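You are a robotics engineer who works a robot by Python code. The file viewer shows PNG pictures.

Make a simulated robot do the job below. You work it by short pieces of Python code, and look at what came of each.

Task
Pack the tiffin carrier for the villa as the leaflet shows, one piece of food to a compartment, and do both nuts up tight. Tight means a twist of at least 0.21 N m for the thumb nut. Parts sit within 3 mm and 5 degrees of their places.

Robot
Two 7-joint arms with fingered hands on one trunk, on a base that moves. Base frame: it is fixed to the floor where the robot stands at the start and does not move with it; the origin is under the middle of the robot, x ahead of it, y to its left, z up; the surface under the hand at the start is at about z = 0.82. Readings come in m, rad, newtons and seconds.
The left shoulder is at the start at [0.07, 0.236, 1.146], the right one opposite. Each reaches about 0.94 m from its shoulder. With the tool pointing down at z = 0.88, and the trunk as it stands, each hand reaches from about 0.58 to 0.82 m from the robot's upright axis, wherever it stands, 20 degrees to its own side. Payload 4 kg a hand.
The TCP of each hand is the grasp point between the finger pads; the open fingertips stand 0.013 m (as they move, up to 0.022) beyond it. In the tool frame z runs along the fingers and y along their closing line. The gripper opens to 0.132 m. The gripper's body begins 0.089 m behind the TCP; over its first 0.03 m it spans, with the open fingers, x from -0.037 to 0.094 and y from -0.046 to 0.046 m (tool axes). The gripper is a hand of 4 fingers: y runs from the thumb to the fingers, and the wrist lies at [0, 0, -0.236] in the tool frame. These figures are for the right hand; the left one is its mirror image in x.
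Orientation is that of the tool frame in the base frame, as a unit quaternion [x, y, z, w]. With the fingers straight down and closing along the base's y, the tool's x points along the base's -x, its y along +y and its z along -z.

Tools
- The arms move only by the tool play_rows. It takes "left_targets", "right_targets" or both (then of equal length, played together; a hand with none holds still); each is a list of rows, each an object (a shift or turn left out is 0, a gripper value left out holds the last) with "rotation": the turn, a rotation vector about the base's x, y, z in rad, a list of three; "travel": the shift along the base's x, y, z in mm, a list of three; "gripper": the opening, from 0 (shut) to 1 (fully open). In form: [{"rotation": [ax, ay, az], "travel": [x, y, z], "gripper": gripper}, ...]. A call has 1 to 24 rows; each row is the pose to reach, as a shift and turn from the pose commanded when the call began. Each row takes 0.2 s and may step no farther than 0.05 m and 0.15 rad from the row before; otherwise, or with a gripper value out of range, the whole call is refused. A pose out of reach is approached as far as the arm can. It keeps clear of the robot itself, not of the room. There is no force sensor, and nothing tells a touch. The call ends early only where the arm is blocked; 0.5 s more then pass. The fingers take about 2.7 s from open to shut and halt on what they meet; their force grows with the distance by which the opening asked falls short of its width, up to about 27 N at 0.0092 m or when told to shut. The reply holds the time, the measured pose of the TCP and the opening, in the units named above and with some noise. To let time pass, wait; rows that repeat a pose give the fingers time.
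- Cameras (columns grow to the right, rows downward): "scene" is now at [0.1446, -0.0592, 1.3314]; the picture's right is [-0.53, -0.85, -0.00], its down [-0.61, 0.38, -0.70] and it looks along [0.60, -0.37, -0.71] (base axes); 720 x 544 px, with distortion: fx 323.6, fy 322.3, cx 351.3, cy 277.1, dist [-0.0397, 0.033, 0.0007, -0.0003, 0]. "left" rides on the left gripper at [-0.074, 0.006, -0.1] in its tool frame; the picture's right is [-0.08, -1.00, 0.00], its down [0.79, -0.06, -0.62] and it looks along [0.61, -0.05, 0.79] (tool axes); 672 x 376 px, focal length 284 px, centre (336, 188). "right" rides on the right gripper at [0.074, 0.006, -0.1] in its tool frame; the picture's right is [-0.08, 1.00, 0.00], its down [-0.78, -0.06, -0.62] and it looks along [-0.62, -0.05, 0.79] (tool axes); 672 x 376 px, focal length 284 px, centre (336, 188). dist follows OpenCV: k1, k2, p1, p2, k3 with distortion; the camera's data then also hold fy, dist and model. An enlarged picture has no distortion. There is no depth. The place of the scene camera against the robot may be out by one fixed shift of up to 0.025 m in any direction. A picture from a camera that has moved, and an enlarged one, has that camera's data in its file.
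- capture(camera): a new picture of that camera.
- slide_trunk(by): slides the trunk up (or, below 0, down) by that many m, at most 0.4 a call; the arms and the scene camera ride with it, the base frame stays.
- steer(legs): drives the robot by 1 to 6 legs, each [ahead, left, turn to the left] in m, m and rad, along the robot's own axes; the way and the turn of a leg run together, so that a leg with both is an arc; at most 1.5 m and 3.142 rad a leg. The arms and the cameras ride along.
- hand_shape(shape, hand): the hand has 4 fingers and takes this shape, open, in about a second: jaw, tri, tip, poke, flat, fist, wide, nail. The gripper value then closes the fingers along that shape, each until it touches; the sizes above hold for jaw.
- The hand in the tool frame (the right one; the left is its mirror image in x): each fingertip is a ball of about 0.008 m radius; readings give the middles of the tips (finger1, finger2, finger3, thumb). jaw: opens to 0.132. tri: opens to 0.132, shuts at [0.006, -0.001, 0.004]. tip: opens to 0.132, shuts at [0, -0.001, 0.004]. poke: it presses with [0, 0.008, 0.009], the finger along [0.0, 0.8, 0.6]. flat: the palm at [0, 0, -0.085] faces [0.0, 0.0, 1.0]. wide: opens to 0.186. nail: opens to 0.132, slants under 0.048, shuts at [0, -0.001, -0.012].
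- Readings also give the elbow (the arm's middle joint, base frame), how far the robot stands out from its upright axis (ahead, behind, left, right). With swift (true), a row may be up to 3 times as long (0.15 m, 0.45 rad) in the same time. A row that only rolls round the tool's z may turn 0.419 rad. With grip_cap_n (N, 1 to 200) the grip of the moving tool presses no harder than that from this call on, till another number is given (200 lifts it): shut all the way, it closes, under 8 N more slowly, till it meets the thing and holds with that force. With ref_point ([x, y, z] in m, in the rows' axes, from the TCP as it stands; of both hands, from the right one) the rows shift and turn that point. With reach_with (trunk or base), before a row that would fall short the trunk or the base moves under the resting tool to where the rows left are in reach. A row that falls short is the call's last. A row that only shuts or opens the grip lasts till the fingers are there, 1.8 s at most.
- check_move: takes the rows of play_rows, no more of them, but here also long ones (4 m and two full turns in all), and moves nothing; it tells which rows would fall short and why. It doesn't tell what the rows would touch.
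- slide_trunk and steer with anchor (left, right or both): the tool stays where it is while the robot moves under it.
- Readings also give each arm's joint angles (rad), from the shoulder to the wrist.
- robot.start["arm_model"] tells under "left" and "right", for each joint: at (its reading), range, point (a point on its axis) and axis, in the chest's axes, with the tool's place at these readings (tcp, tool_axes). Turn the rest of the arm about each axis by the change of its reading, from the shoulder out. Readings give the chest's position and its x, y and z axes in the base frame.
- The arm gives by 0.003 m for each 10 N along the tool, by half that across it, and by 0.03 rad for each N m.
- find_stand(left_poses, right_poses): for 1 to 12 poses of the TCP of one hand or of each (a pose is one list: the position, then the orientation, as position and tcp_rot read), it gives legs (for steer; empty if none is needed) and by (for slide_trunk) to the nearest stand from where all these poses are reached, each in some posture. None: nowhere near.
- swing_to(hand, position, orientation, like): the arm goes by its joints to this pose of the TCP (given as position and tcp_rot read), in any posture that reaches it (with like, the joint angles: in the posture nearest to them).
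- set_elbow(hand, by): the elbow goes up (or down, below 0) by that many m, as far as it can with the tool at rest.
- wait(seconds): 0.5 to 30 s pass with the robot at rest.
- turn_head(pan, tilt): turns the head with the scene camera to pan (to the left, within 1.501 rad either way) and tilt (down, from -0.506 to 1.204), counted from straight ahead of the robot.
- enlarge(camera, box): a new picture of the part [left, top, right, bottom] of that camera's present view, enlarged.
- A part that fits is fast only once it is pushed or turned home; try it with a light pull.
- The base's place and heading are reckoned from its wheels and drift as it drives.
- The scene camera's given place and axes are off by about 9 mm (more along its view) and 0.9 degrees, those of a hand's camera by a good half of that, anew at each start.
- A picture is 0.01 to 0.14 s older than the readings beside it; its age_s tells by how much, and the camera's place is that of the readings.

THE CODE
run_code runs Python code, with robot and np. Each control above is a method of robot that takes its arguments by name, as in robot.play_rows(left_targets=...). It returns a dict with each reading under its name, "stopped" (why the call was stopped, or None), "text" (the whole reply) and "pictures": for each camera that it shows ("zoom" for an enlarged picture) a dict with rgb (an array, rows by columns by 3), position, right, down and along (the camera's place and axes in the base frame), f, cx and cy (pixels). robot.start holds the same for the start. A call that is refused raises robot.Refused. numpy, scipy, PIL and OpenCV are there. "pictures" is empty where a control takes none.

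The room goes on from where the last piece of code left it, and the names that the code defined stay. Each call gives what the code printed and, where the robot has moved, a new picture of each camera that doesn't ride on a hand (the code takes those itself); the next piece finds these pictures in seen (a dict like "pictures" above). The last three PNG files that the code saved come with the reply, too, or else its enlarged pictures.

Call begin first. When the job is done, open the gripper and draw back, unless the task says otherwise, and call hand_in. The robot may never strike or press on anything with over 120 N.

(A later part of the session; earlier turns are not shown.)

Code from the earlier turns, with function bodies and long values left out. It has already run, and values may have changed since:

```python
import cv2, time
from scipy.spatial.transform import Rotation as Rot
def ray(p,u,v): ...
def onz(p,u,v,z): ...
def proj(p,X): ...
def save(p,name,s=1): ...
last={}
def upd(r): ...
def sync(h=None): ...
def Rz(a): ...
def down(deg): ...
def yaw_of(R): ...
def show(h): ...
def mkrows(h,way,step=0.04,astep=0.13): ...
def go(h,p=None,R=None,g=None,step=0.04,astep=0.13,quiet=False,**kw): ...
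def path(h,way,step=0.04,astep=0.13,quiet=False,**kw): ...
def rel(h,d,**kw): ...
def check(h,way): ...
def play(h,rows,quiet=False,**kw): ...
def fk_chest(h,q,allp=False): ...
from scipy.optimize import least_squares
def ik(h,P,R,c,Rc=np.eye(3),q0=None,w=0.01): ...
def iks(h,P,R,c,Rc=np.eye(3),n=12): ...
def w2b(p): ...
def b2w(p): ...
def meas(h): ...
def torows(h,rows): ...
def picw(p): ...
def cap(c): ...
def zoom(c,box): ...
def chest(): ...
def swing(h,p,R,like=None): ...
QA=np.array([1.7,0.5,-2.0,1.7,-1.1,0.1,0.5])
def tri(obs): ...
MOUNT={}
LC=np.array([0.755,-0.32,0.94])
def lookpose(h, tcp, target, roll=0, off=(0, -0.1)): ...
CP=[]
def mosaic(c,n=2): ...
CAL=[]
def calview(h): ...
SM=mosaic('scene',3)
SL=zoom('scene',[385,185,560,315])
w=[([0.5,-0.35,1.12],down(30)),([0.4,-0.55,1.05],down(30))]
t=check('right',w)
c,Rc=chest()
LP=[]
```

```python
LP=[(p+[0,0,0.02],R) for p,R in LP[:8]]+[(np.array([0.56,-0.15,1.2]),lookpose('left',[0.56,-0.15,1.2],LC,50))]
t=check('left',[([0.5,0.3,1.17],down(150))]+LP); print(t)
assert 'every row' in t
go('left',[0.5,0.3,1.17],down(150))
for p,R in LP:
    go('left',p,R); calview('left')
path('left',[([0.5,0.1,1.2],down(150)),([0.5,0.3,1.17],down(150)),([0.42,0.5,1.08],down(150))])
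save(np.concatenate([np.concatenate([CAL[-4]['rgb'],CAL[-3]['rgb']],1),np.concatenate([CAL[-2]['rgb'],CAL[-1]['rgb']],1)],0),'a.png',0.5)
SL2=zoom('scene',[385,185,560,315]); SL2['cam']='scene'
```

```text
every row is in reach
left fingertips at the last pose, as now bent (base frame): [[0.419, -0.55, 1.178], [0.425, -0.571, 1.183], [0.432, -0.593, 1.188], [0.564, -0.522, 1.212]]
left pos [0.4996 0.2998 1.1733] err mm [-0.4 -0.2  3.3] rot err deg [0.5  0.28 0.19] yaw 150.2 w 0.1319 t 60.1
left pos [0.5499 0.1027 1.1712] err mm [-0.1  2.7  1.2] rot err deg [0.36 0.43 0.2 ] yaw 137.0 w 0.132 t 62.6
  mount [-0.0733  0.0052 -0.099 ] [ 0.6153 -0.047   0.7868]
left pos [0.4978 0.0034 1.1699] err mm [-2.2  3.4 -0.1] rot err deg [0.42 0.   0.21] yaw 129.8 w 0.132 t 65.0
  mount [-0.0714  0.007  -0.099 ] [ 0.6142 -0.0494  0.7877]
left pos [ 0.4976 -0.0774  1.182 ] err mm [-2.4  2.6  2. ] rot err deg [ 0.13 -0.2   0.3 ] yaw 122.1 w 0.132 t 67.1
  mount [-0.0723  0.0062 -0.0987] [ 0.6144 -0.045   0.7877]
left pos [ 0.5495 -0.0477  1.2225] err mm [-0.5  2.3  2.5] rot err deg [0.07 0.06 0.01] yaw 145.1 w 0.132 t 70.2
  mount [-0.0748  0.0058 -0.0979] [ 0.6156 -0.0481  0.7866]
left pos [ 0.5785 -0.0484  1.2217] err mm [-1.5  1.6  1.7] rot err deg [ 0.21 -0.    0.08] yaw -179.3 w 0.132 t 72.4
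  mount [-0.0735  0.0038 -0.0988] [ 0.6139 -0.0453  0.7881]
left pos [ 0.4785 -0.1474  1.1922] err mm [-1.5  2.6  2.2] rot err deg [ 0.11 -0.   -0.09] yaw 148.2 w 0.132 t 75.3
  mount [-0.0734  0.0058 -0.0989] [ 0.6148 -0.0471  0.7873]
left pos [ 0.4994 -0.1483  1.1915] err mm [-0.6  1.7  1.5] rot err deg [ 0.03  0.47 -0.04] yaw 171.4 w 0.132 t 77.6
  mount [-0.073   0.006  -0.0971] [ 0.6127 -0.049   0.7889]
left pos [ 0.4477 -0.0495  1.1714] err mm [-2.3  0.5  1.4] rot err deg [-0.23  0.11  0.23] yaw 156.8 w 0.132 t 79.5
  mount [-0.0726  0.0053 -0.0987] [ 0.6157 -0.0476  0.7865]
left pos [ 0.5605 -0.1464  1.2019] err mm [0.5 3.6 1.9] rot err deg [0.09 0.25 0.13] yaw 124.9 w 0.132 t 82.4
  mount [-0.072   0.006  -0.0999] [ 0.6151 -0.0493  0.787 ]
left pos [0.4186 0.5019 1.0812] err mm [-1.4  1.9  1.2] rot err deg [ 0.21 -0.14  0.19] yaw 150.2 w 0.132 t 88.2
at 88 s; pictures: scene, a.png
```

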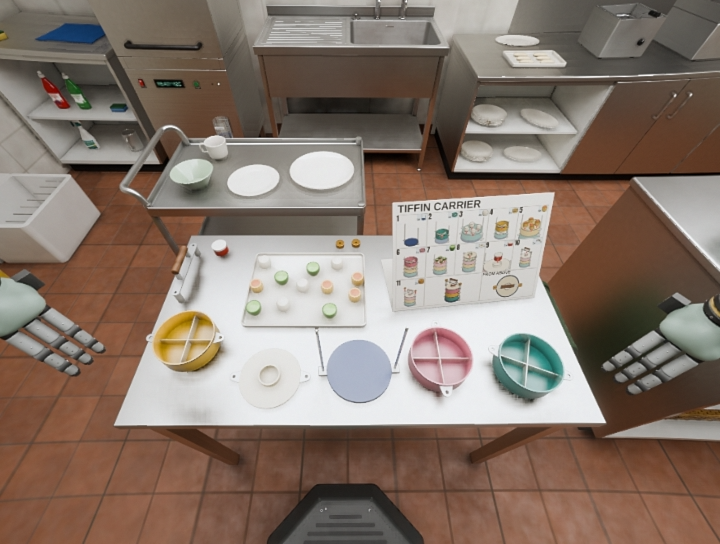

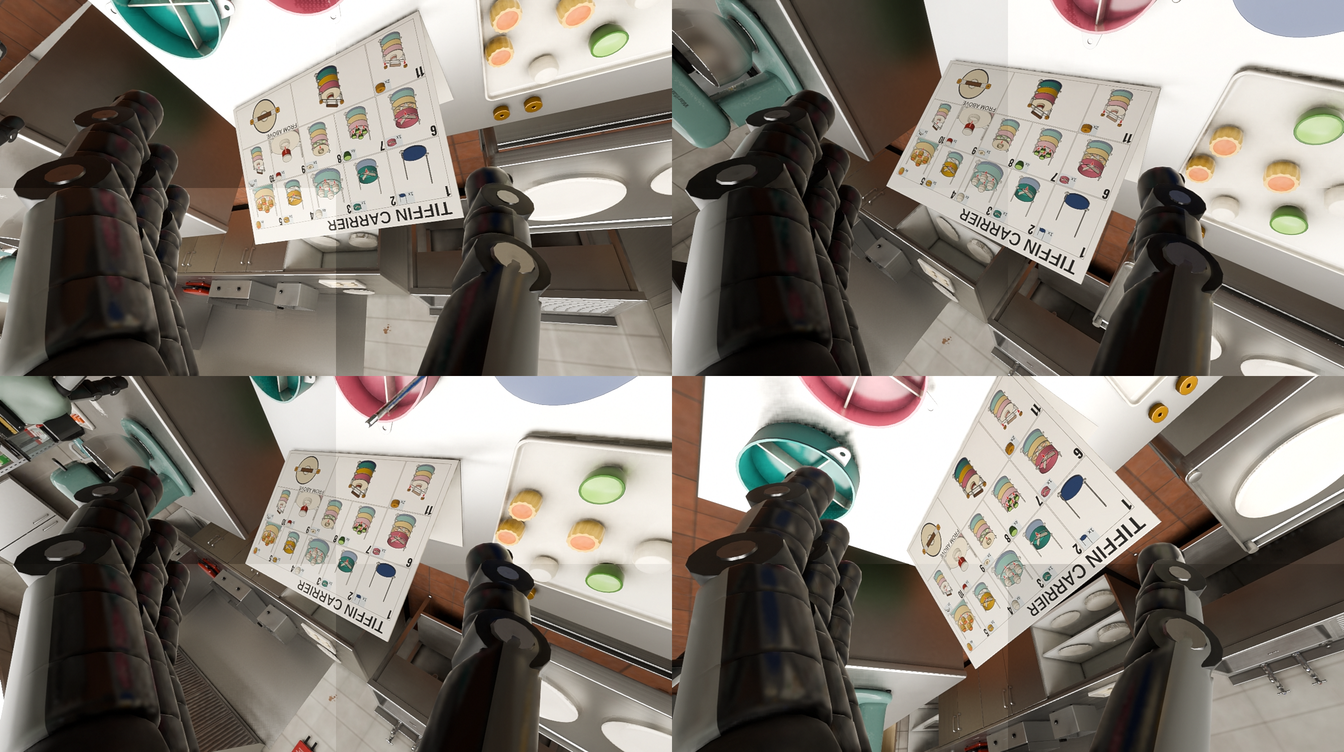

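```python
def Kmat(p): return np.array([[p['f'],0,p['cx']-0.5],[0,p['f'],p['cy']-0.5],[0,0,1]])  # index coords
def Rmat(p): return np.stack([p['right'],p['down'],p['along']],1)
def gray(a): return cv2.cvtColor(a,cv2.COLOR_RGB2GRAY)
A=np.array([0.635,-0.118,0.825]);B=np.array([0.68,-0.54,0.825]);C=np.array([0.84,-0.105,1.058])
n0=np.cross(B-A,C-A); n0/=np.linalg.norm(n0); d0=n0@A
def Hplane(p,q,n,d): # p idx -> q idx
    Rp,Rq=Rmat(p),Rmat(q); t=p['position']-q['position']
    M=Rq.T@(np.eye(3)+np.outer(t,n)/(d-n@p['position']))@Rp
    return Kmat(q)@M@np.linalg.inv(Kmat(p))
ref=SL2; G=gray(ref['rgb']); sift=cv2.SIFT_create(3000)
mask=np.zeros(G.shape,np.uint8); cv2.fillPoly(mask,[np.array([[40,95],[680,55],[605,462],[40,515]])],255)
k0,de0=sift.detectAndCompute(G,mask)
pts=cv2.goodFeaturesToTrack(G,150,0.03,18,mask=mask,blockSize=9)[:,0].round().astype(int)
OBS=[]
for vi,m in enumerate(CAL):
    H=Hplane(ref,m,n0,d0); g=gray(m['rgb'])
    w=cv2.warpPerspective(g,H,G.shape[::-1],flags=cv2.INTER_CUBIC|cv2.WARP_INVERSE_MAP)
    k1,de1=sift.detectAndCompute(w,None)
    ms=[a for a,b in cv2.BFMatcher().knnMatch(de0,de1,k=2) if a.distance<0.8*b.distance]
    H2,inl=cv2.findHomography(np.float32([k0[a.queryIdx].pt for a in ms]),np.float32([k1[a.trainIdx].pt for a in ms]),cv2.RANSAC,3)
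    H=H@H2; w=cv2.warpPerspective(g,H,G.shape[::-1],flags=cv2.INTER_CUBIC|cv2.WARP_INVERSE_MAP)
    Gb=cv2.GaussianBlur(G,(0,0),1.0); wb=cv2.GaussianBlur(w,(0,0),0.7)
    n=0
    for pi,(x,y) in enumerate(pts):
        if x<22 or y<22 or x>G.shape[1]-23 or y>G.shape[0]-23: continue
        res=cv2.matchTemplate(wb[y-20:y+21,x-20:x+21],Gb[y-15:y+16,x-15:x+16],cv2.TM_CCOEFF_NORMED)
        j,i=np.unravel_index(res.argmax(),res.shape)
        if res.max()<0.88 or not(0<i<10 and 0<j<10): continue
        dx=0.5*(res[j,i-1]-res[j,i+1])/(res[j,i-1]-2*res[j,i]+res[j,i+1]); dy=0.5*(res[j-1,i]-res[j+1,i])/(res[j-1,i]-2*res[j,i]+res[j+1,i])
        q=H@np.array([x+i-5+dx,y+j-5+dy,1]); OBS.append((vi,pi,q[0]/q[2]+0.5,q[1]/q[2]+0.5)); n+=1
    print(vi,m['cam'],inl.sum(),n,end='; ')
OBS=np.array(OBS)
def corr(p,e):
    q=dict(p); R=Rmat(p); U,_,Vt=np.linalg.svd(R); R=U@Vt
    q['position']=p['position']+R@e[:3]; R2=R@Rot.from_rotvec(e[3:6]).as_matrix()
    q['right'],q['down'],q['along']=R2.T; return q
def unpack(x): return {'right':x[0:6],'left':x[6:12],'scene':x[12:18]}
def pts3(x):
    s=corr(ref,x[12:18]); d=np.c_[(pts[:,0]+0.5-s['cx'])/s['f'],(pts[:,1]+0.5-s['cy'])/s['f'],np.ones(len(pts))]@Rmat(s).T
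    n=x[18:21]; return s['position']+d*((1-n@s['position'])/(d@n))[:,None]
def resid(x,per=False):
    E=unpack(x); X=pts3(x); out=[]
    for vi,m in enumerate(CAL):
        o=OBS[OBS[:,0]==vi]; out.append((proj(corr(m,E[m['cam']]),X[o[:,1].astype(int)])-o[:,2:]))
    return out if per else np.concatenate(out).ravel()
x0=np.r_[np.zeros(18),n0/d0]
s=least_squares(resid,x0,loss='soft_l1',f_scale=0.5,x_scale=0.01)
print(); 
for k,e in unpack(s.x).items(): print(k,e[:3]*1000,np.degrees(e[3:]))
for vi,o in enumerate(resid(s.x,True)): print(vi,CAL[vi]['cam'],o.mean(0),o.std(0))
```

```text
0 right 411 147; 1 right 386 149; 2 right 430 146; 3 right 462 138; 4 right 330 141; 5 right 384 141; 6 right 325 147; 7 right 335 144; 8 right 384 129; 9 right 444 147; 10 left 134 139; 11 left 304 145; 12 left 377 147; 13 left 313 143; 14 left 338 150; 15 left 421 148; 16 left 452 150; 17 left 353 150; 18 left 433 146; 
right [3.4801 8.7569 3.8128] [ 1.099  -0.8224 -3.5185]
left [ 6.6394  5.0068 -5.8792] [ 0.7561  0.1245 -5.2934]
scene [  2.661  -38.1663   4.3302] [-4.6352  1.0198 -3.4486]
0 right [0.0188 0.7935] [1.8248 1.8584]
1 right [-0.8185  2.0957] [3.6251 3.2147]
2 right [ 0.0164 -1.8903] [1.4668 3.0746]
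3 right [-2.0428 -1.1907] [2.57   2.2819]
4 right [1.3832 2.2811] [5.5247 4.0096]
5 right [ 0.6745 -0.3936] [5.1611 1.879 ]
6 right [1.2555 1.5674] [5.177  4.7959]
7 right [ 1.2946 -2.229 ] [4.2283 4.4549]
8 right [-0.4469 -0.108 ] [2.8681 2.5516]
9 right [ 1.3305 -0.9819] [2.1749 1.3599]
10 left [-0.4462 -0.3362] [1.3208 2.1016]
11 left [-1.0003  0.2032] [1.3075 0.9593]
12 left [ 0.5864 -0.0282] [0.5483 0.5802]
13 left [0.1574 0.9222] [1.0711 0.194 ]
14 left [ 1.1046 -0.413 ] [0.6453 0.9044]
15 left [0.0516 0.007 ] [0.7035 1.7751]
16 left [-0.1978  0.9227] [1.4061 1.6931]
17 left [-1.1816 -0.0264] [1.5909 0.268 ]
18 left [-1.2921 -1.4609] [1.7784 0.5385]
at 88 s; pictures: none, as the robot has not moved
```

```python
print(s.status,s.nfev,s.cost)
s=least_squares(resid,x0,method='lm')
print(s.status,s.nfev,s.cost)
for k,e in unpack(s.x).items(): print(k,e[:3]*1000,np.degrees(e[3:]))
for vi,o in enumerate(resid(s.x,True)): print(vi,CAL[vi]['cam'],o.mean(0),o.std(0))
print(s.x[18:]/np.linalg.norm(s.x[18:]),n0)
```

```text
2 86 4243.247891316717
2 51 21151.270945229997
right [ 2.068  10.7502  0.452 ] [ 1.3088 -0.6967 -2.7644]
left [ 7.3491  8.07   -9.0547] [ 0.9966 -0.0103 -4.793 ]
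scene [ -3.117  -47.6487   1.6372] [-5.0389  1.2643 -2.8319]
0 right [-0.299   1.3299] [2.4413 2.0904]
1 right [-0.7813  2.6545] [4.1161 3.5461]
2 right [-0.3277 -1.706 ] [1.6108 3.3761]
3 right [-2.0273 -0.6846] [3.1526 1.9743]
4 right [0.6284 2.2586] [4.9036 3.4625]
5 right [ 0.1899 -0.482 ] [4.4124 1.5362]
6 right [0.7622 1.3124] [4.3946 4.4752]
7 right [ 0.8525 -2.6158] [3.383  4.4101]
8 right [-0.5498 -0.2419] [2.648  2.7914]
9 right [ 1.0464 -1.0053] [2.0131 1.4516]
10 left [-0.1827  0.2491] [1.6996 1.7284]
11 left [-0.4633  0.4495] [1.5009 0.9353]
12 left [ 1.1961 -0.0836] [0.9897 0.8798]
13 left [0.3228 1.0961] [1.3501 0.2617]
14 left [ 0.9128 -0.4801] [0.8086 1.1353]
15 left [ 0.2124 -0.0772] [0.6062 1.8936]
16 left [-0.2928  0.6041] [1.5386 1.7922]
17 left [-1.057   0.1116] [1.7964 0.4187]
18 left [-0.7221 -1.8472] [2.0637 0.5858]
[-0.8105 -0.1054  0.5762] [-0.7462 -0.0796  0.661 ]
at 88 s; pictures: none, as the robot has not moved
```

```python
def triall(views,E):
    N=len(pts); A=np.zeros((N,3,3)); b=np.zeros((N,3))
    for vi in views:
        m=corr(CAL[vi],E[CAL[vi]['cam']]); o=OBS[OBS[:,0]==vi]; idx=o[:,1].astype(int)
        d=np.c_[(o[:,2]-m['cx'])/m['f'],(o[:,3]-m['cy'])/m['f'],np.ones(len(o))]@Rmat(m).T; d/=np.linalg.norm(d,axis=1)[:,None]
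        M=np.eye(3)-d[:,:,None]*d[:,None,:]; A[idx]+=M; b[idx]+=M@m['position']
    return np.linalg.solve(A+1e-9*np.eye(3),b[:,:,None])[:,:,0]
def res2(x,views,per=False):
    E={'right':x[:6],'left':x[6:12]}; X=triall(views,E); out=[]
    for vi in views:
        m=CAL[vi]; o=OBS[OBS[:,0]==vi]; out.append(proj(corr(m,E[m['cam']]),X[o[:,1].astype(int)])-o[:,2:])
    return out if per else np.concatenate(out).ravel()
print([(m['f'],m['cx'],m['cy']) for m in CAL[:3]])
for views in (list(range(10)),list(range(10,19)),list(range(19))):
    s=least_squares(lambda x:np.r_[res2(x,views),x*0.01],np.zeros(12),x_scale=0.01)
    print(s.x[:3]*1000,np.degrees(s.x[3:6]),s.x[6:9]*1000,np.degrees(s.x[9:]))
    for vi,o in zip(views,res2(s.x,views,True)): print(vi,o.mean(0),o.std(0))
    X=triall(views,{'right':s.x[:6],'left':s.x[6:]}); c0=X.mean(0); U,Sv,Vt=np.linalg.svd(X-c0); print(c0,Sv,Vt[2])
```

```text
[(567.1, 672.0, 376.0), (567.1, 672.0, 376.0), (567.1, 672.0, 376.0)]
[ 1.2371 -0.6363 11.2237] [-0.151  -0.7691 -0.3606] [0. 0. 0.] [0. 0. 0.]
0 [-0.1807  0.0293] [0.1774 0.262 ]
1 [0.0349 0.4084] [0.1784 0.4054]
2 [-0.8864  0.3414] [0.0868 0.1205]
3 [-1.3025 -0.17  ] [0.258  0.2899]
4 [0.3944 1.3254] [0.1552 0.1959]
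5 [ 0.4135 -0.0062] [0.3274 0.3172]
6 [0.5144 0.1775] [0.0984 0.2628]
7 [ 0.8068 -1.8072] [0.3391 0.1437]
8 [0.3297 0.0513] [0.2424 0.1488]
9 [-0.0612 -0.4069] [0.2825 0.2924]
[ 0.7409 -0.3131  0.9828] [1.4055 0.9172 0.0011] [ 0.862   0.0956 -0.4978]
[0. 0. 0.] [0. 0. 0.] [ 4.8659  0.5889 -2.1947] [ 0.254  -0.2203 -0.3357]
10 [ 0.0572 -0.0449] [0.0451 0.1147]
11 [-0.3775 -0.0608] [0.112  0.2087]
12 [ 0.6326 -0.0027] [0.0629 0.2227]
13 [0.1142 1.0894] [0.1983 0.1702]
14 [ 0.8666 -0.2672] [0.2554 0.0794]
15 [-0.2561 -0.31  ] [0.1857 0.1062]
16 [0.0259 0.6686] [0.3798 0.3672]
17 [-0.7821 -0.6538] [0.0535 0.1207]
18 [-0.0571 -0.3887] [0.094  0.0796]
[ 0.7401 -0.3143  0.9823] [1.4227 0.93   0.002 ] [ 0.8618  0.0926 -0.4988]
[ 1.1098 -0.7978  9.9113] [-0.1472 -0.7913 -0.4203] [ 5.753  -0.6191  2.5159] [ 0.1169 -0.2442 -0.4542]
0 [-0.2591 -0.0904] [0.1365 0.2162]
1 [-0.1892  0.5077] [0.135  0.3351]
2 [-0.7183 -0.0476] [0.1392 0.166 ]
3 [-1.7204  0.0892] [0.2816 0.4252]
4 [0.3528 1.2157] [0.1609 0.2205]
5 [ 0.3266 -0.07  ] [0.3267 0.3473]
6 [0.8884 0.1133] [0.1599 0.3605]
7 [ 0.7047 -1.7066] [0.3218 0.239 ]
8 [0.0157 0.5615] [0.2024 0.1849]
9 [ 0.3713 -0.7718] [0.3566 0.3092]
10 [-0.2952 -0.1422] [0.2039 0.2183]
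11 [-0.2801 -0.2664] [0.1537 0.2263]
12 [ 0.9428 -0.6435] [0.1086 0.2401]
13 [0.0775 1.0929] [0.2388 0.1938]
14 [0.3349 0.0096] [0.232  0.1272]
15 [ 0.0764 -0.3449] [0.1856 0.1043]
16 [-0.1892  1.2397] [0.4312 0.4786]
17 [-0.9898 -0.4084] [0.1167 0.0627]
18 [ 0.2848 -0.815 ] [0.0818 0.1804]
[ 0.7405 -0.3134  0.9827] [1.409 0.92  0.001] [ 0.8617  0.0939 -0.4986]
at 88 s; pictures: none, as the robot has not moved
```

```python
EC={'right':s.x[:6].copy(),'left':s.x[6:].copy()}
XL=X.copy()
for r_ in (SL2,):
  f=lambda e:(proj(corr(r_,e),XL)-(pts+0.5)).ravel()
  ss=least_squares(f,np.zeros(6),x_scale=0.01); print(ss.x[:3]*1000,np.degrees(ss.x[3:]),ss.fun.std())
  def f2(e):
    q=corr(r_,e); q['f']=r_['f']*(1+e[6]); q['fy']=r_['f']*(1+e[7]); return (proj(q,XL)-(pts+0.5)).ravel()
  s2=least_squares(f2,np.zeros(8),x_scale=0.01); print(s2.x[:3]*1000,np.degrees(s2.x[3:6]),s2.x[6:],s2.fun.std())
print(XL.min(0),XL.max(0))
```

```text
[12.6617 -4.4835 19.4541] [-1.0789  0.4648 -0.0277] 0.09954057502327271
[13.0536 -8.1099  9.4404] [-1.3135  0.4205 -0.0635] [0.0105 0.0134] 0.09137802391958476
[ 0.6458 -0.521   0.8461] [ 0.8049 -0.1297  1.0768]
at 88 s; pictures: none, as the robot has not moved
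```

```python
EC['scene']=ss.x.copy()
def rawpic(p,c):
    q=picw(p); q['cam']=c; q['nom']=(q['position'].copy(),Rmat(q).copy()); return corr(q,EC[c])
def cap(c): return rawpic(robot.capture(camera=c)['pictures'][c],c)
def zoom(c,box): return rawpic(robot.enlarge(camera=c,box=[int(round(b)) for b in box])['pictures']['zoom'],c)
for m in CAL:
    m['nom']=(m['position'].copy(),Rmat(m).copy())
CALC=[corr(m,EC[m['cam']]) for m in CAL]
# nominal mount: mean over the views
for h in('left','right'):
    ms=[m for m in CAL if m['cam']==h]
    tt=np.mean([m['tcp'][1].inv().apply(m['position']-m['tcp'][0]) for m in ms],0)
    RR=Rot.from_matrix([m['tcp'][1].inv().as_matrix()@Rmat(m) for m in ms]).mean().as_matrix()
    print(h,tt,RR)
    MOUNT[h]=(np.array([0.074 if h=='right' else -0.074,0.006,-0.1]),RR)
def zoomat(c,X,k=6):
    W,H=(720,544) if c=='scene' else (672,376)
    u,v=proj(cap(c),X)[0]; w,h=W/k,H/k
    u=np.clip(u,w/2,W-w/2); v=np.clip(v,h/2,H-h/2)
    return zoom(c,[u-w/2,v-h/2,u+w/2,v+h/2])
def rect(p,z,cx,cy,half,res=0.00025):
    hx,hy=(half,half) if np.isscalar(half) else half
    xs=cx+hx-(np.arange(int(round(2*hx/res)))+0.5)*res; ys=cy+hy-(np.arange(int(round(2*hy/res)))+0.5)*res
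    XX,YY=np.meshgrid(xs,ys,indexing='ij'); uv=proj(p,np.c_[XX.ravel(),YY.ravel(),np.full(XX.size,z)])-0.5
    return cv2.remap(p['rgb'],uv[:,0].reshape(XX.shape).astype(np.float32),uv[:,1].reshape(XX.shape).astype(np.float32),cv2.INTER_CUBIC)
def grid(ims,nc=2):
    ims=[i['rgb'] if isinstance(i,dict) else i for i in ims]
    h=max(i.shape[0] for i in ims); w=max(i.shape[1] for i in ims); nr=-(-len(ims)//nc)
    G=np.zeros((h*nr,w*nc,3),np.uint8)
    for k,i in enumerate(ims): G[k//nc*h:k//nc*h+i.shape[0],k%nc*w:k%nc*w+i.shape[1]]=i
    return G
S=cap('scene')
Z1=zoomat('scene',[0.465,-0.02,0.93],6); save(Z1,'a.png',1.5)
Z2=zoomat('scene',[0.47,-0.43,0.86],6); save(Z2,'b.png',1.5)
Z3=zoomat('scene',[0.48,-0.22,0.86],6); save(Z3,'c.png',1.5)
```

```text
left [-0.0729  0.0057 -0.0987] [[-0.0773  0.785   0.6146]
 [-0.997  -0.061  -0.0475]
 [ 0.0001 -0.6164  0.7874]]
right [ 0.074   0.0064 -0.0998] [[-0.0769 -0.7852 -0.6144]
 [ 0.997  -0.0607 -0.0471]
 [-0.0003 -0.6162  0.7876]]
at 88 s; pictures: a.png, b.png, c.png
```

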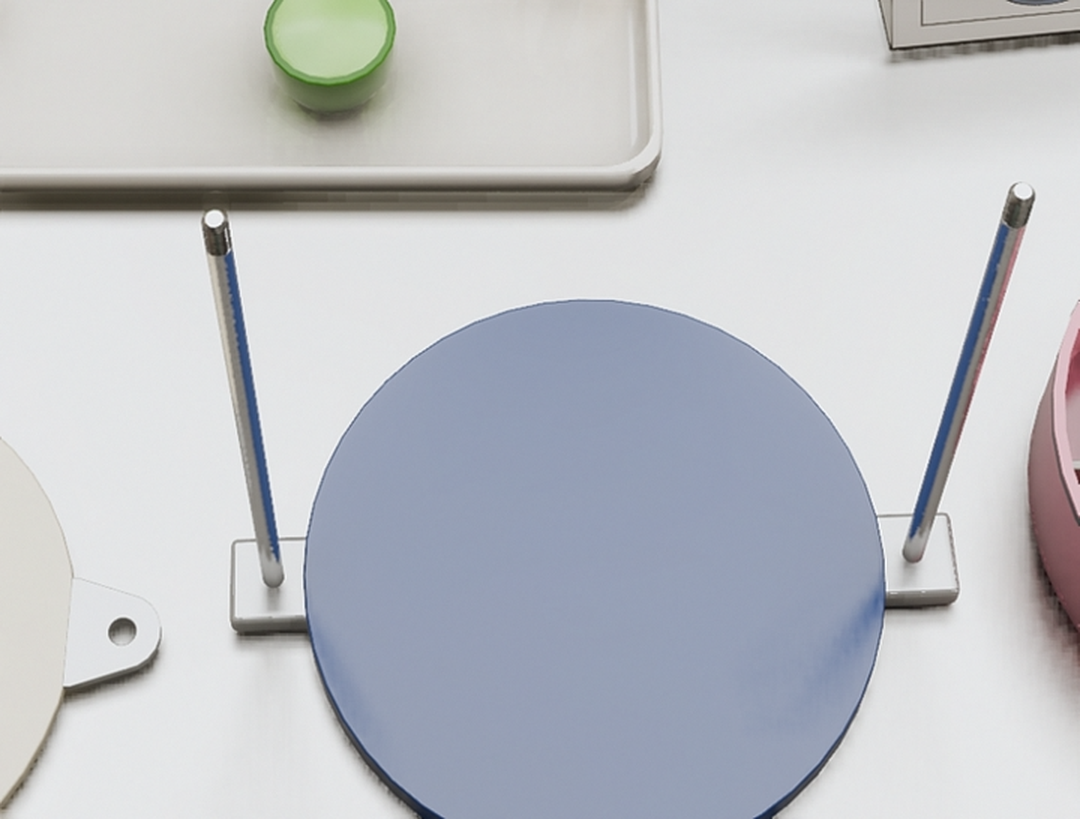

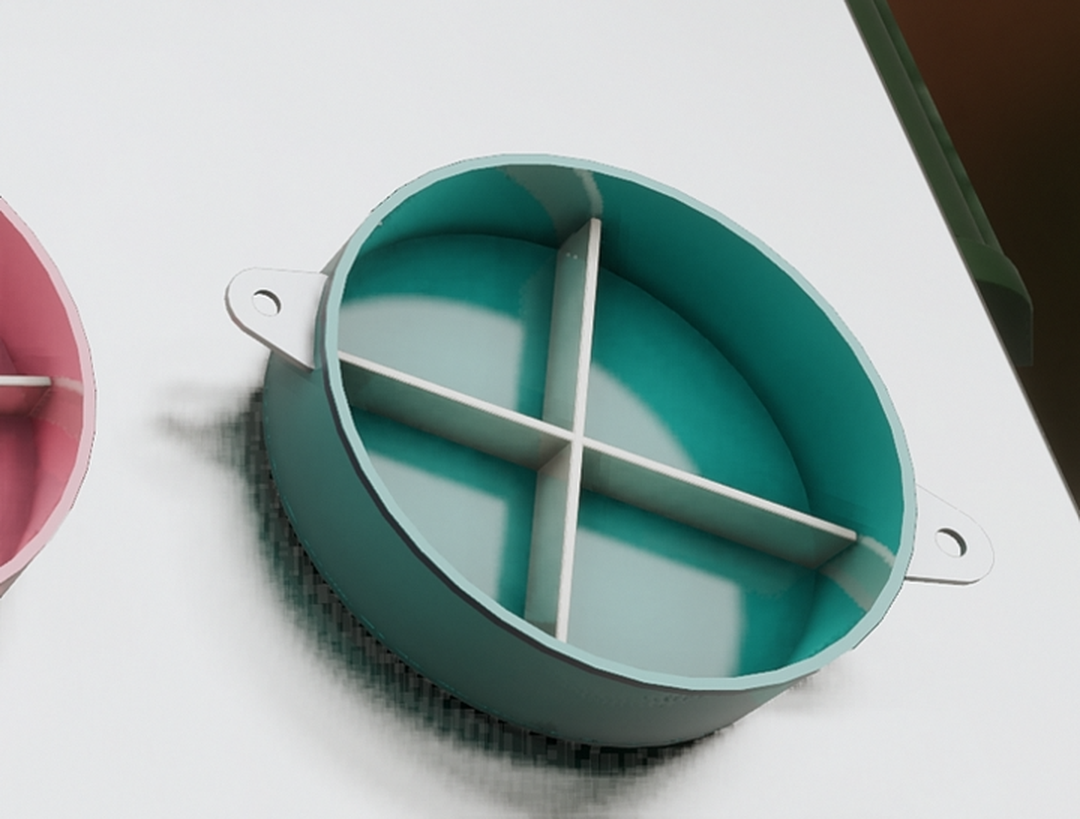

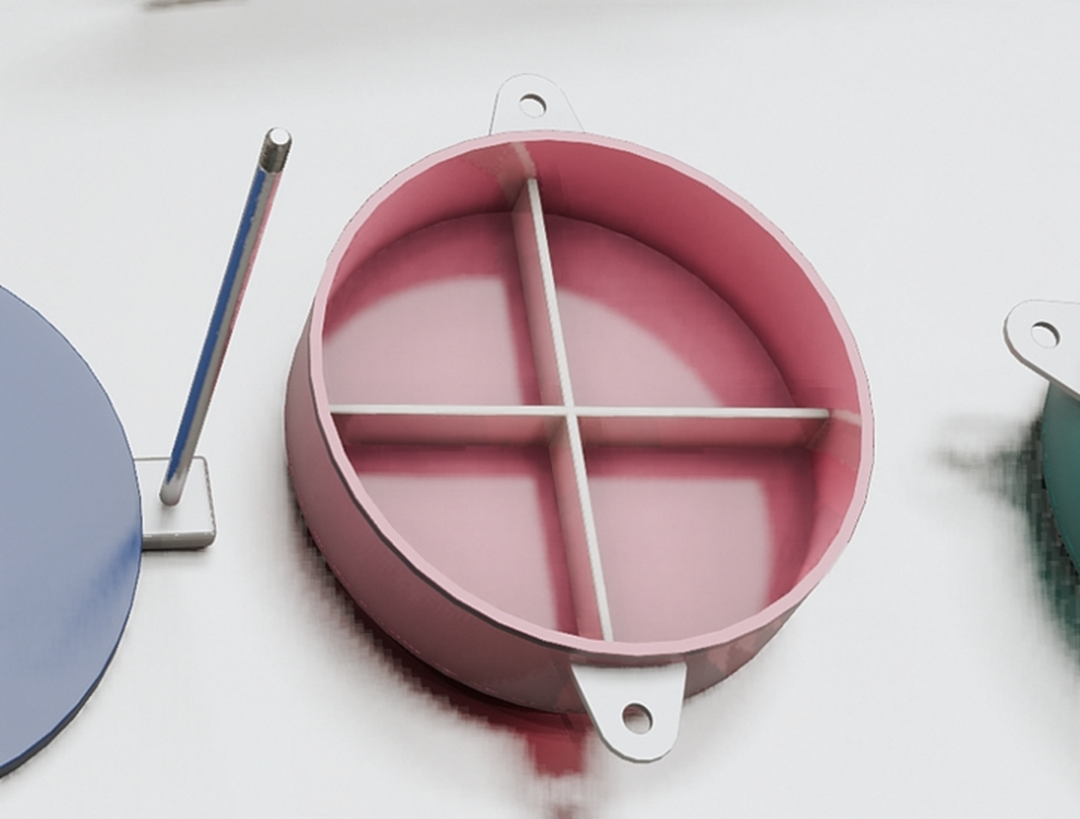

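```python
go('right',[0.44,-0.44,1.05],down(10)); upd(robot.wait(seconds=0.6))
R1=zoomat('right',[0.475,-0.43,0.87],2); save(R1,'a.png',1.6)
path('right',[([0.43,-0.3,1.13],down(20)),([0.42,-0.04,1.13],down(0))]); upd(robot.wait(seconds=0.6))
R2=cap('right'); save(R2,'b.png',1.6)
R3=zoomat('right',[0.465,0.07,1.04],6); R4=zoomat('right',[0.47,-0.112,1.04],6)
R5=zoomat('right',[0.465,0.07,0.84],6); R6=zoomat('right',[0.47,-0.112,0.84],6)
save(grid([R3,R4,R5,R6]),'c.png')
```

```text
right pos [ 0.4396 -0.4403  1.0516] err mm [-0.4 -0.3  1.6] rot err deg [0.   0.   0.43] yaw 10.4 w 0.1319 t 89.9
right pos [ 0.4186 -0.0414  1.1278] err mm [-1.4 -1.4 -2.2] rot err deg [ 0.03 -0.23  0.18] yaw 0.2 w 0.1319 t 93.5
at 94 s; pictures: scene, a.png, b.png, c.png
```

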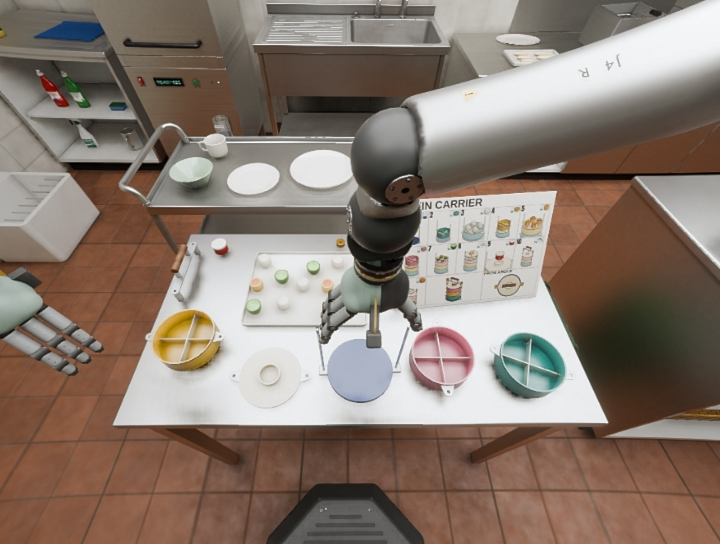

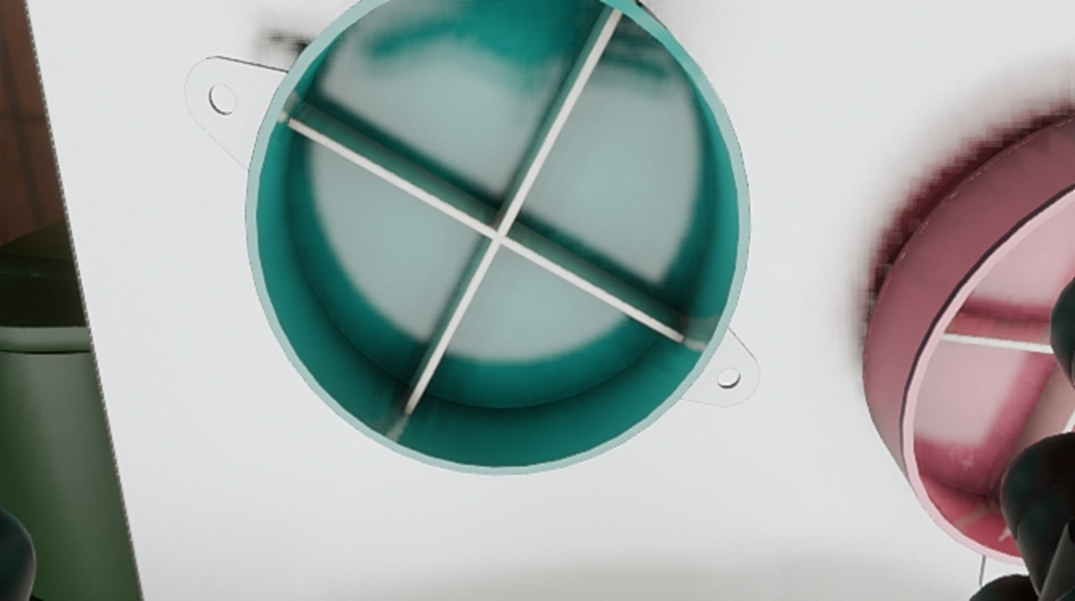

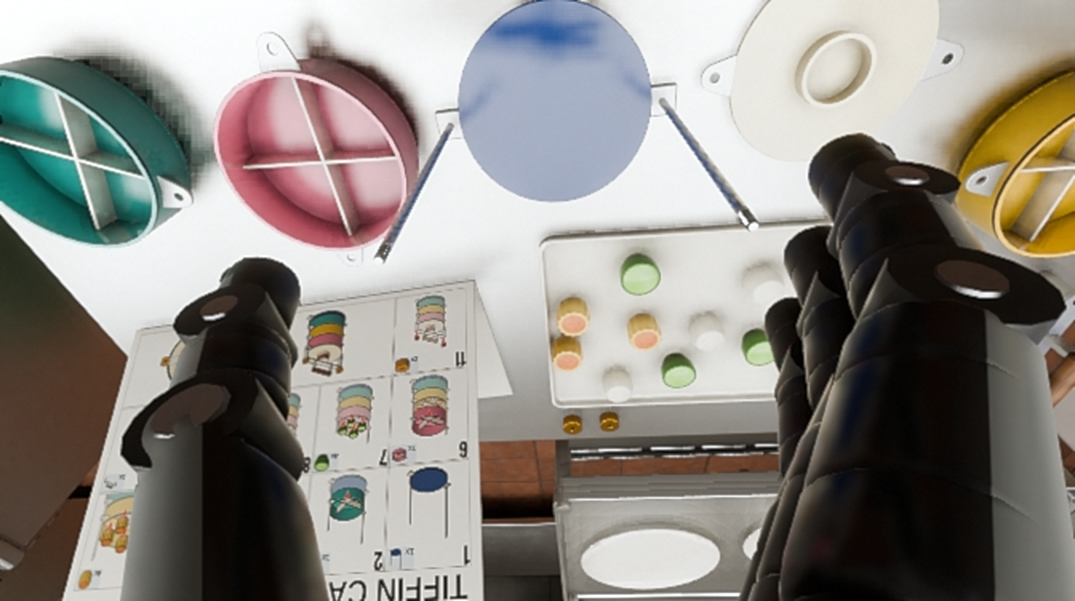

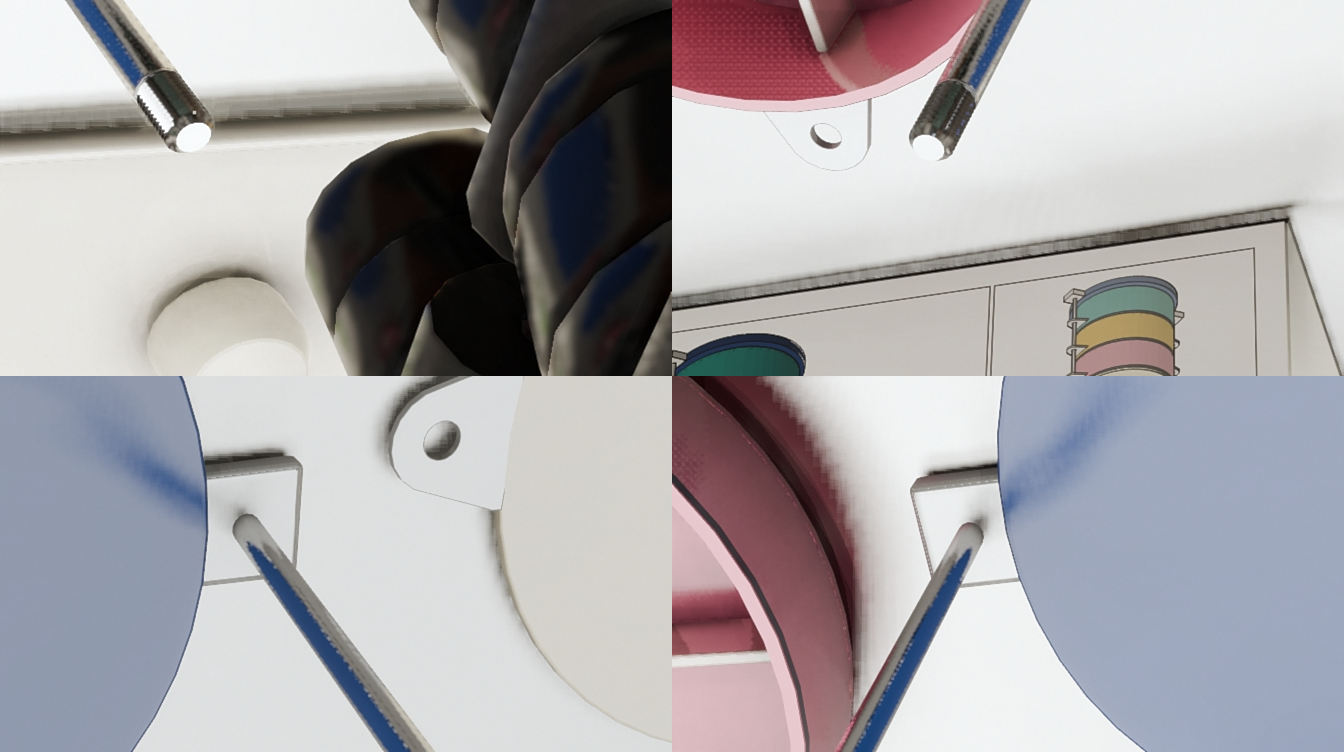

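```python
print('rodL top',tri([(Z1,215/1.5,218/1.5),(R3,194,137)]))
print('rodR top',tri([(Z1,1021/1.5,191/1.5),(R4,928-672,147)]))
print('rodL bot',tri([(Z1,273/1.5,578/1.5),(R5,246,527-376)]))
print('rodR bot',tri([(Z1,913/1.5,552/1.5),(R6,971-672,534-376)]))
print('teal holeL',tri([(Z2,266/1.5,302/1.5),(R1,729/1.6,378/1.6)]))
print('teal holeR',tri([(Z2,951/1.5,542/1.5),(R1,223/1.6,99/1.6)]))
print('teal cross',tri([(Z2,577/1.5,438/1.5),(R1,499/1.6,237/1.6)]))
print('pink hole far',tri([(Z3,533/1.5,104/1.5),(R4,826-672,135)]))
print('lid hole',tri([(Z1,122/1.5,631/1.5),(R5,442,440-376)]))
def fitcircle(obs,x0):
    def f(x):
        out=[]
        for p,uv in obs:
            for u,v in uv:
                X=onz(p,u,v,x[2]); out.append(np.hypot(X[0]-x[0],X[1]-x[1])-x[3])
        return np.array(out)*1000
    s=least_squares(f,x0,x_scale=0.001); return s.x,s.fun
print(fitcircle([(Z2,np.array([(520,153),(916,520),(720,690),(324,330),(700,205),(480,607),(850,350)])/1.5),(R1,np.array([(246,210),(750,210),(500,474),(358,0),(640,0),(683,398)])/1.6)],[0.47,-0.43,0.88,0.075]))
print('base',fitcircle([(Z1,np.array([(590,299),(304,570),(885,575),(400,361),(800,375)])/1.5),(R2,np.array([(458,105),(652,100),(553,202)])/1.6),(R5,[(207,120),(133,374)]),(R6,[(326,65),(455,374)])],[0.47,-0.02,0.84,0.08]))
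```

```text
rodL top (array([0.4572, 0.0509, 1.0411]), array([0.997, 0.997]))
rodR top (array([ 0.468 , -0.1239,  1.0334]), array([0.7526, 0.7526]))
rodL bot (array([0.4564, 0.0509, 0.8398]), array([0.1124, 0.1124]))
rodR bot (array([ 0.4655, -0.122 ,  0.8326]), array([1.1148, 1.1148]))
teal holeL (array([ 0.4992, -0.3626,  0.8617]), array([1.0314, 1.0314]))
teal holeR (array([ 0.4311, -0.5226,  0.8642]), array([0.8699, 0.8699]))
teal cross (array([ 0.4655, -0.4432,  0.8485]), array([1.0461, 1.0461]))
pink hole far (array([ 0.5748, -0.2359,  0.8547]), array([0.7625, 0.7625]))
lid hole (array([0.4436, 0.0909, 0.835 ]), array([0.2463, 0.2463]))
(array([ 0.4652, -0.4427,  0.8703,  0.0744]), array([ 1.6889,  0.4203, -1.3531, -0.1212,  0.5546, -0.7531, -2.3601,  0.514 , -0.3628, -0.9669,  1.1533,  1.536 ,  0.05  ]))
base (array([ 0.4633, -0.0352,  0.8326,  0.0791]), array([-0.4109, -0.6276,  0.476 ,  0.9891,  2.2926, -0.8694,  0.5609, -2.2931,  0.6035, -0.4951, -0.9058,  0.6798]))
at 94 s; pictures: none, as the robot has not moved
```

```python
RODL=np.array([0.457,0.052,1.037]); RODR=np.array([0.467,-0.123,1.037])
VR=[]
def rodviews(h):
    upd(robot.wait(seconds=0.6))
    v=dict(L=zoomat(h,RODL,6),R=zoomat(h,RODR,6),full=mosaic(h,2)); VR.append(v); return v
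ways=[([0.46,-0.13,1.12],down(75)),([0.52,-0.08,1.12],down(130)),([0.44,0.03,1.12],down(-45))]
print(check('right',[ways[0],ways[1],([0.46,-0.04,1.13],down(40)),ways[2]]))
VR.append(dict(L=R3,R=R4,full=mosaic('right',2)))
for i,w in enumerate(ways):
    if i==2: go('right',[0.46,-0.04,1.13],down(40))
    go('right',*w); rodviews('right')
save(grid([v[k] for v in VR[1:] for k in 'LR']),'a.png')
save(grid([v['full'] for v in VR]),'b.png',0.5)
```

```text
every row is in reach
right fingertips at the last pose, as now bent (base frame): [[0.479, -0.286, 1.115], [0.491, -0.306, 1.115], [0.502, -0.326, 1.115], [0.361, -0.38, 1.116]]
right pos [ 0.4608 -0.13    1.12  ] err mm [ 0.8 -0.   0. ] rot err deg [ 0.   -0.32  0.22] yaw 75.2 w 0.1319 t 96.7
right pos [ 0.5189 -0.0788  1.1201] err mm [-1.1  1.2  0.1] rot err deg [ 0.07  0.22 -0.19] yaw 129.8 w 0.1319 t 100.1
right pos [ 0.4597 -0.0397  1.129 ] err mm [-0.3  0.3 -1. ] rot err deg [-0.04 -0.41  0.07] yaw 40.1 w 0.1319 t 103.6
right pos [0.4411 0.0313 1.1191] err mm [ 1.1  1.3 -0.9] rot err deg [-0.55  0.15 -0.1 ] yaw -45.1 w 0.1319 t 106.4
at 107 s; pictures: scene, a.png, b.png
```

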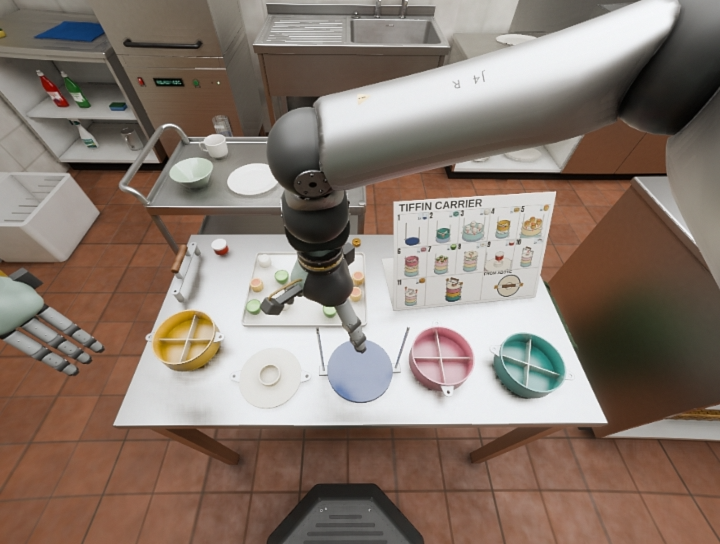

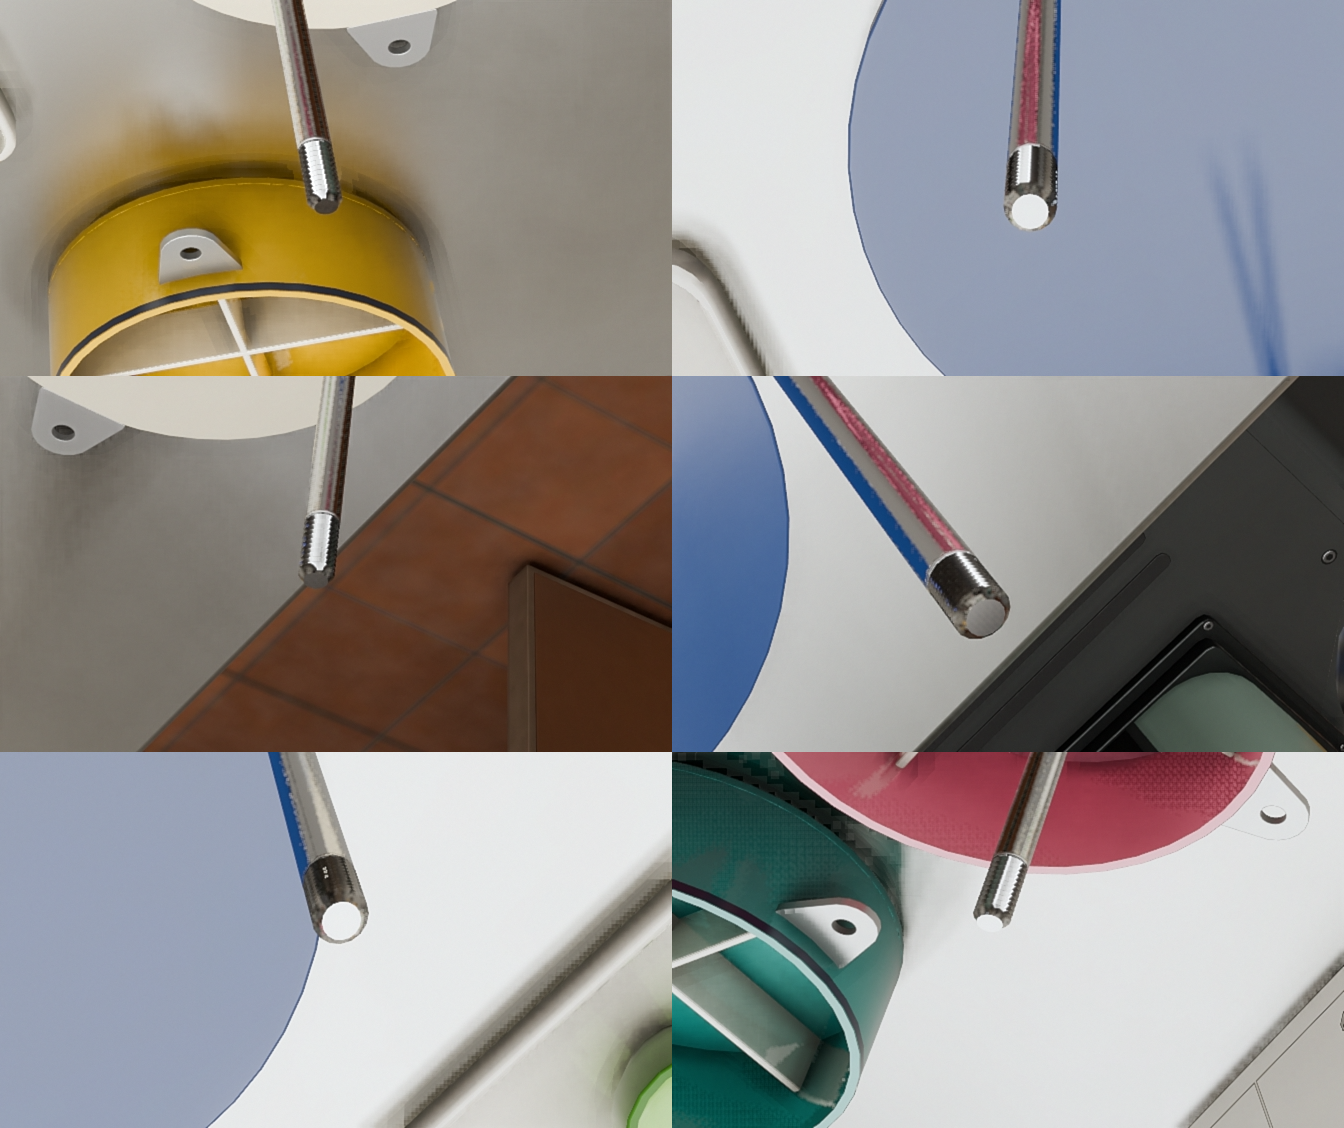

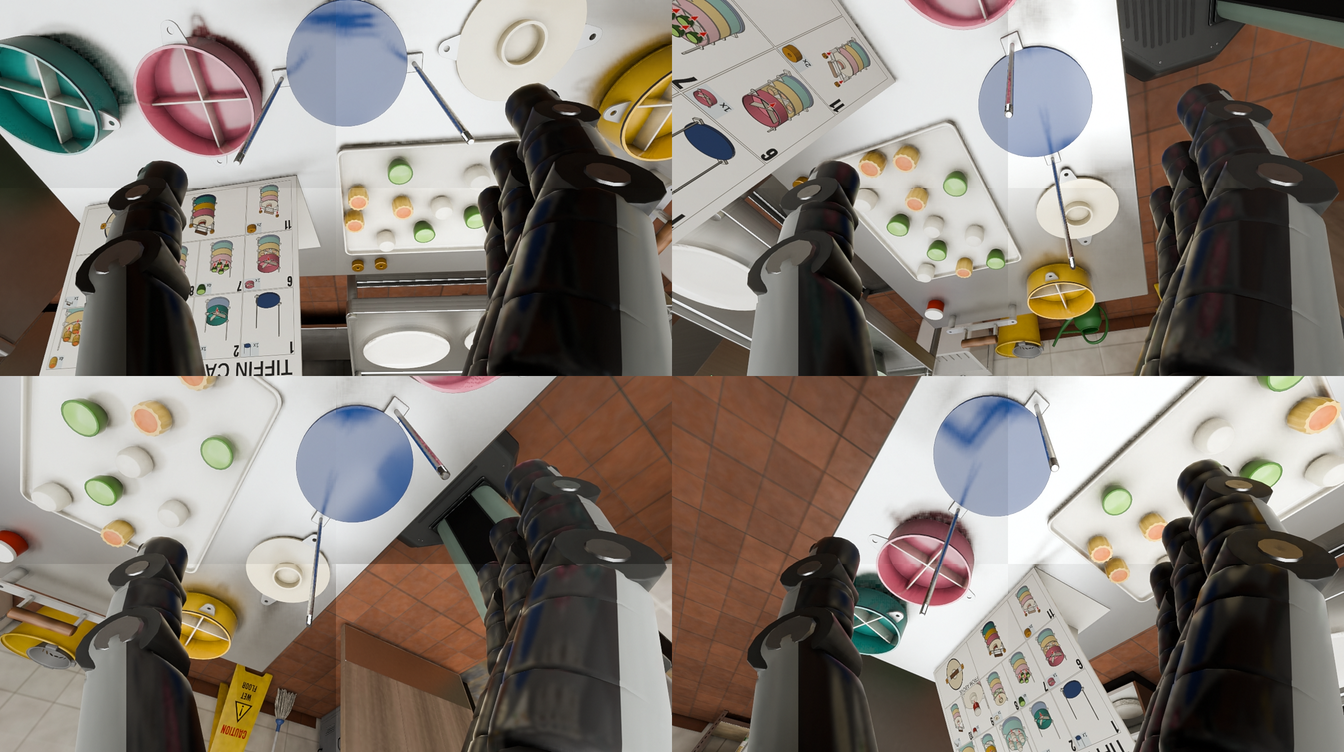

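```python
PT={}
PT['rodL']=[(R3,194,137),(VR[1]['L'],325,207),(VR[2]['L'],316,579-376),(VR[3]['L'],342,920-752)]
PT['rodR']=[(R4,256,147),(VR[1]['R'],1030-672,211),(VR[2]['R'],985-672,617-376),(VR[3]['R'],990-672,923-752)]
PT['pinkfar']=[(R4,154,135),(VR[3]['R'],1273-672,814-752)]
PT['tealL']=[(R1,729/1.6,378/1.6),(VR[3]['R'],844-672,927-752),(R2,179/1.6,196/1.6)]
PT['lidL']=[(VR[1]['L'],399,46),(VR[2]['L'],63,432-376),(R2,947/1.6,58/1.6)]
for k,o in PT.items(): print(k,tri(o))
```

```text
rodL (array([0.458 , 0.0541, 1.0381]), array([1.6377, 1.2572, 1.6016, 2.1967]))
rodR (array([ 0.4644, -0.12  ,  1.0381]), array([1.5622, 1.3335, 2.0441, 1.5323]))
pinkfar (array([ 0.5685, -0.2313,  0.8625]), array([0.5468, 0.5468]))
tealL (array([ 0.4982, -0.3622,  0.8605]), array([0.412 , 0.6261, 0.6606]))
lidL (array([0.4439, 0.2643, 0.8339]), array([0.7759, 1.4123, 2.1776]))
at 107 s; pictures: none, as the robot has not moved
```

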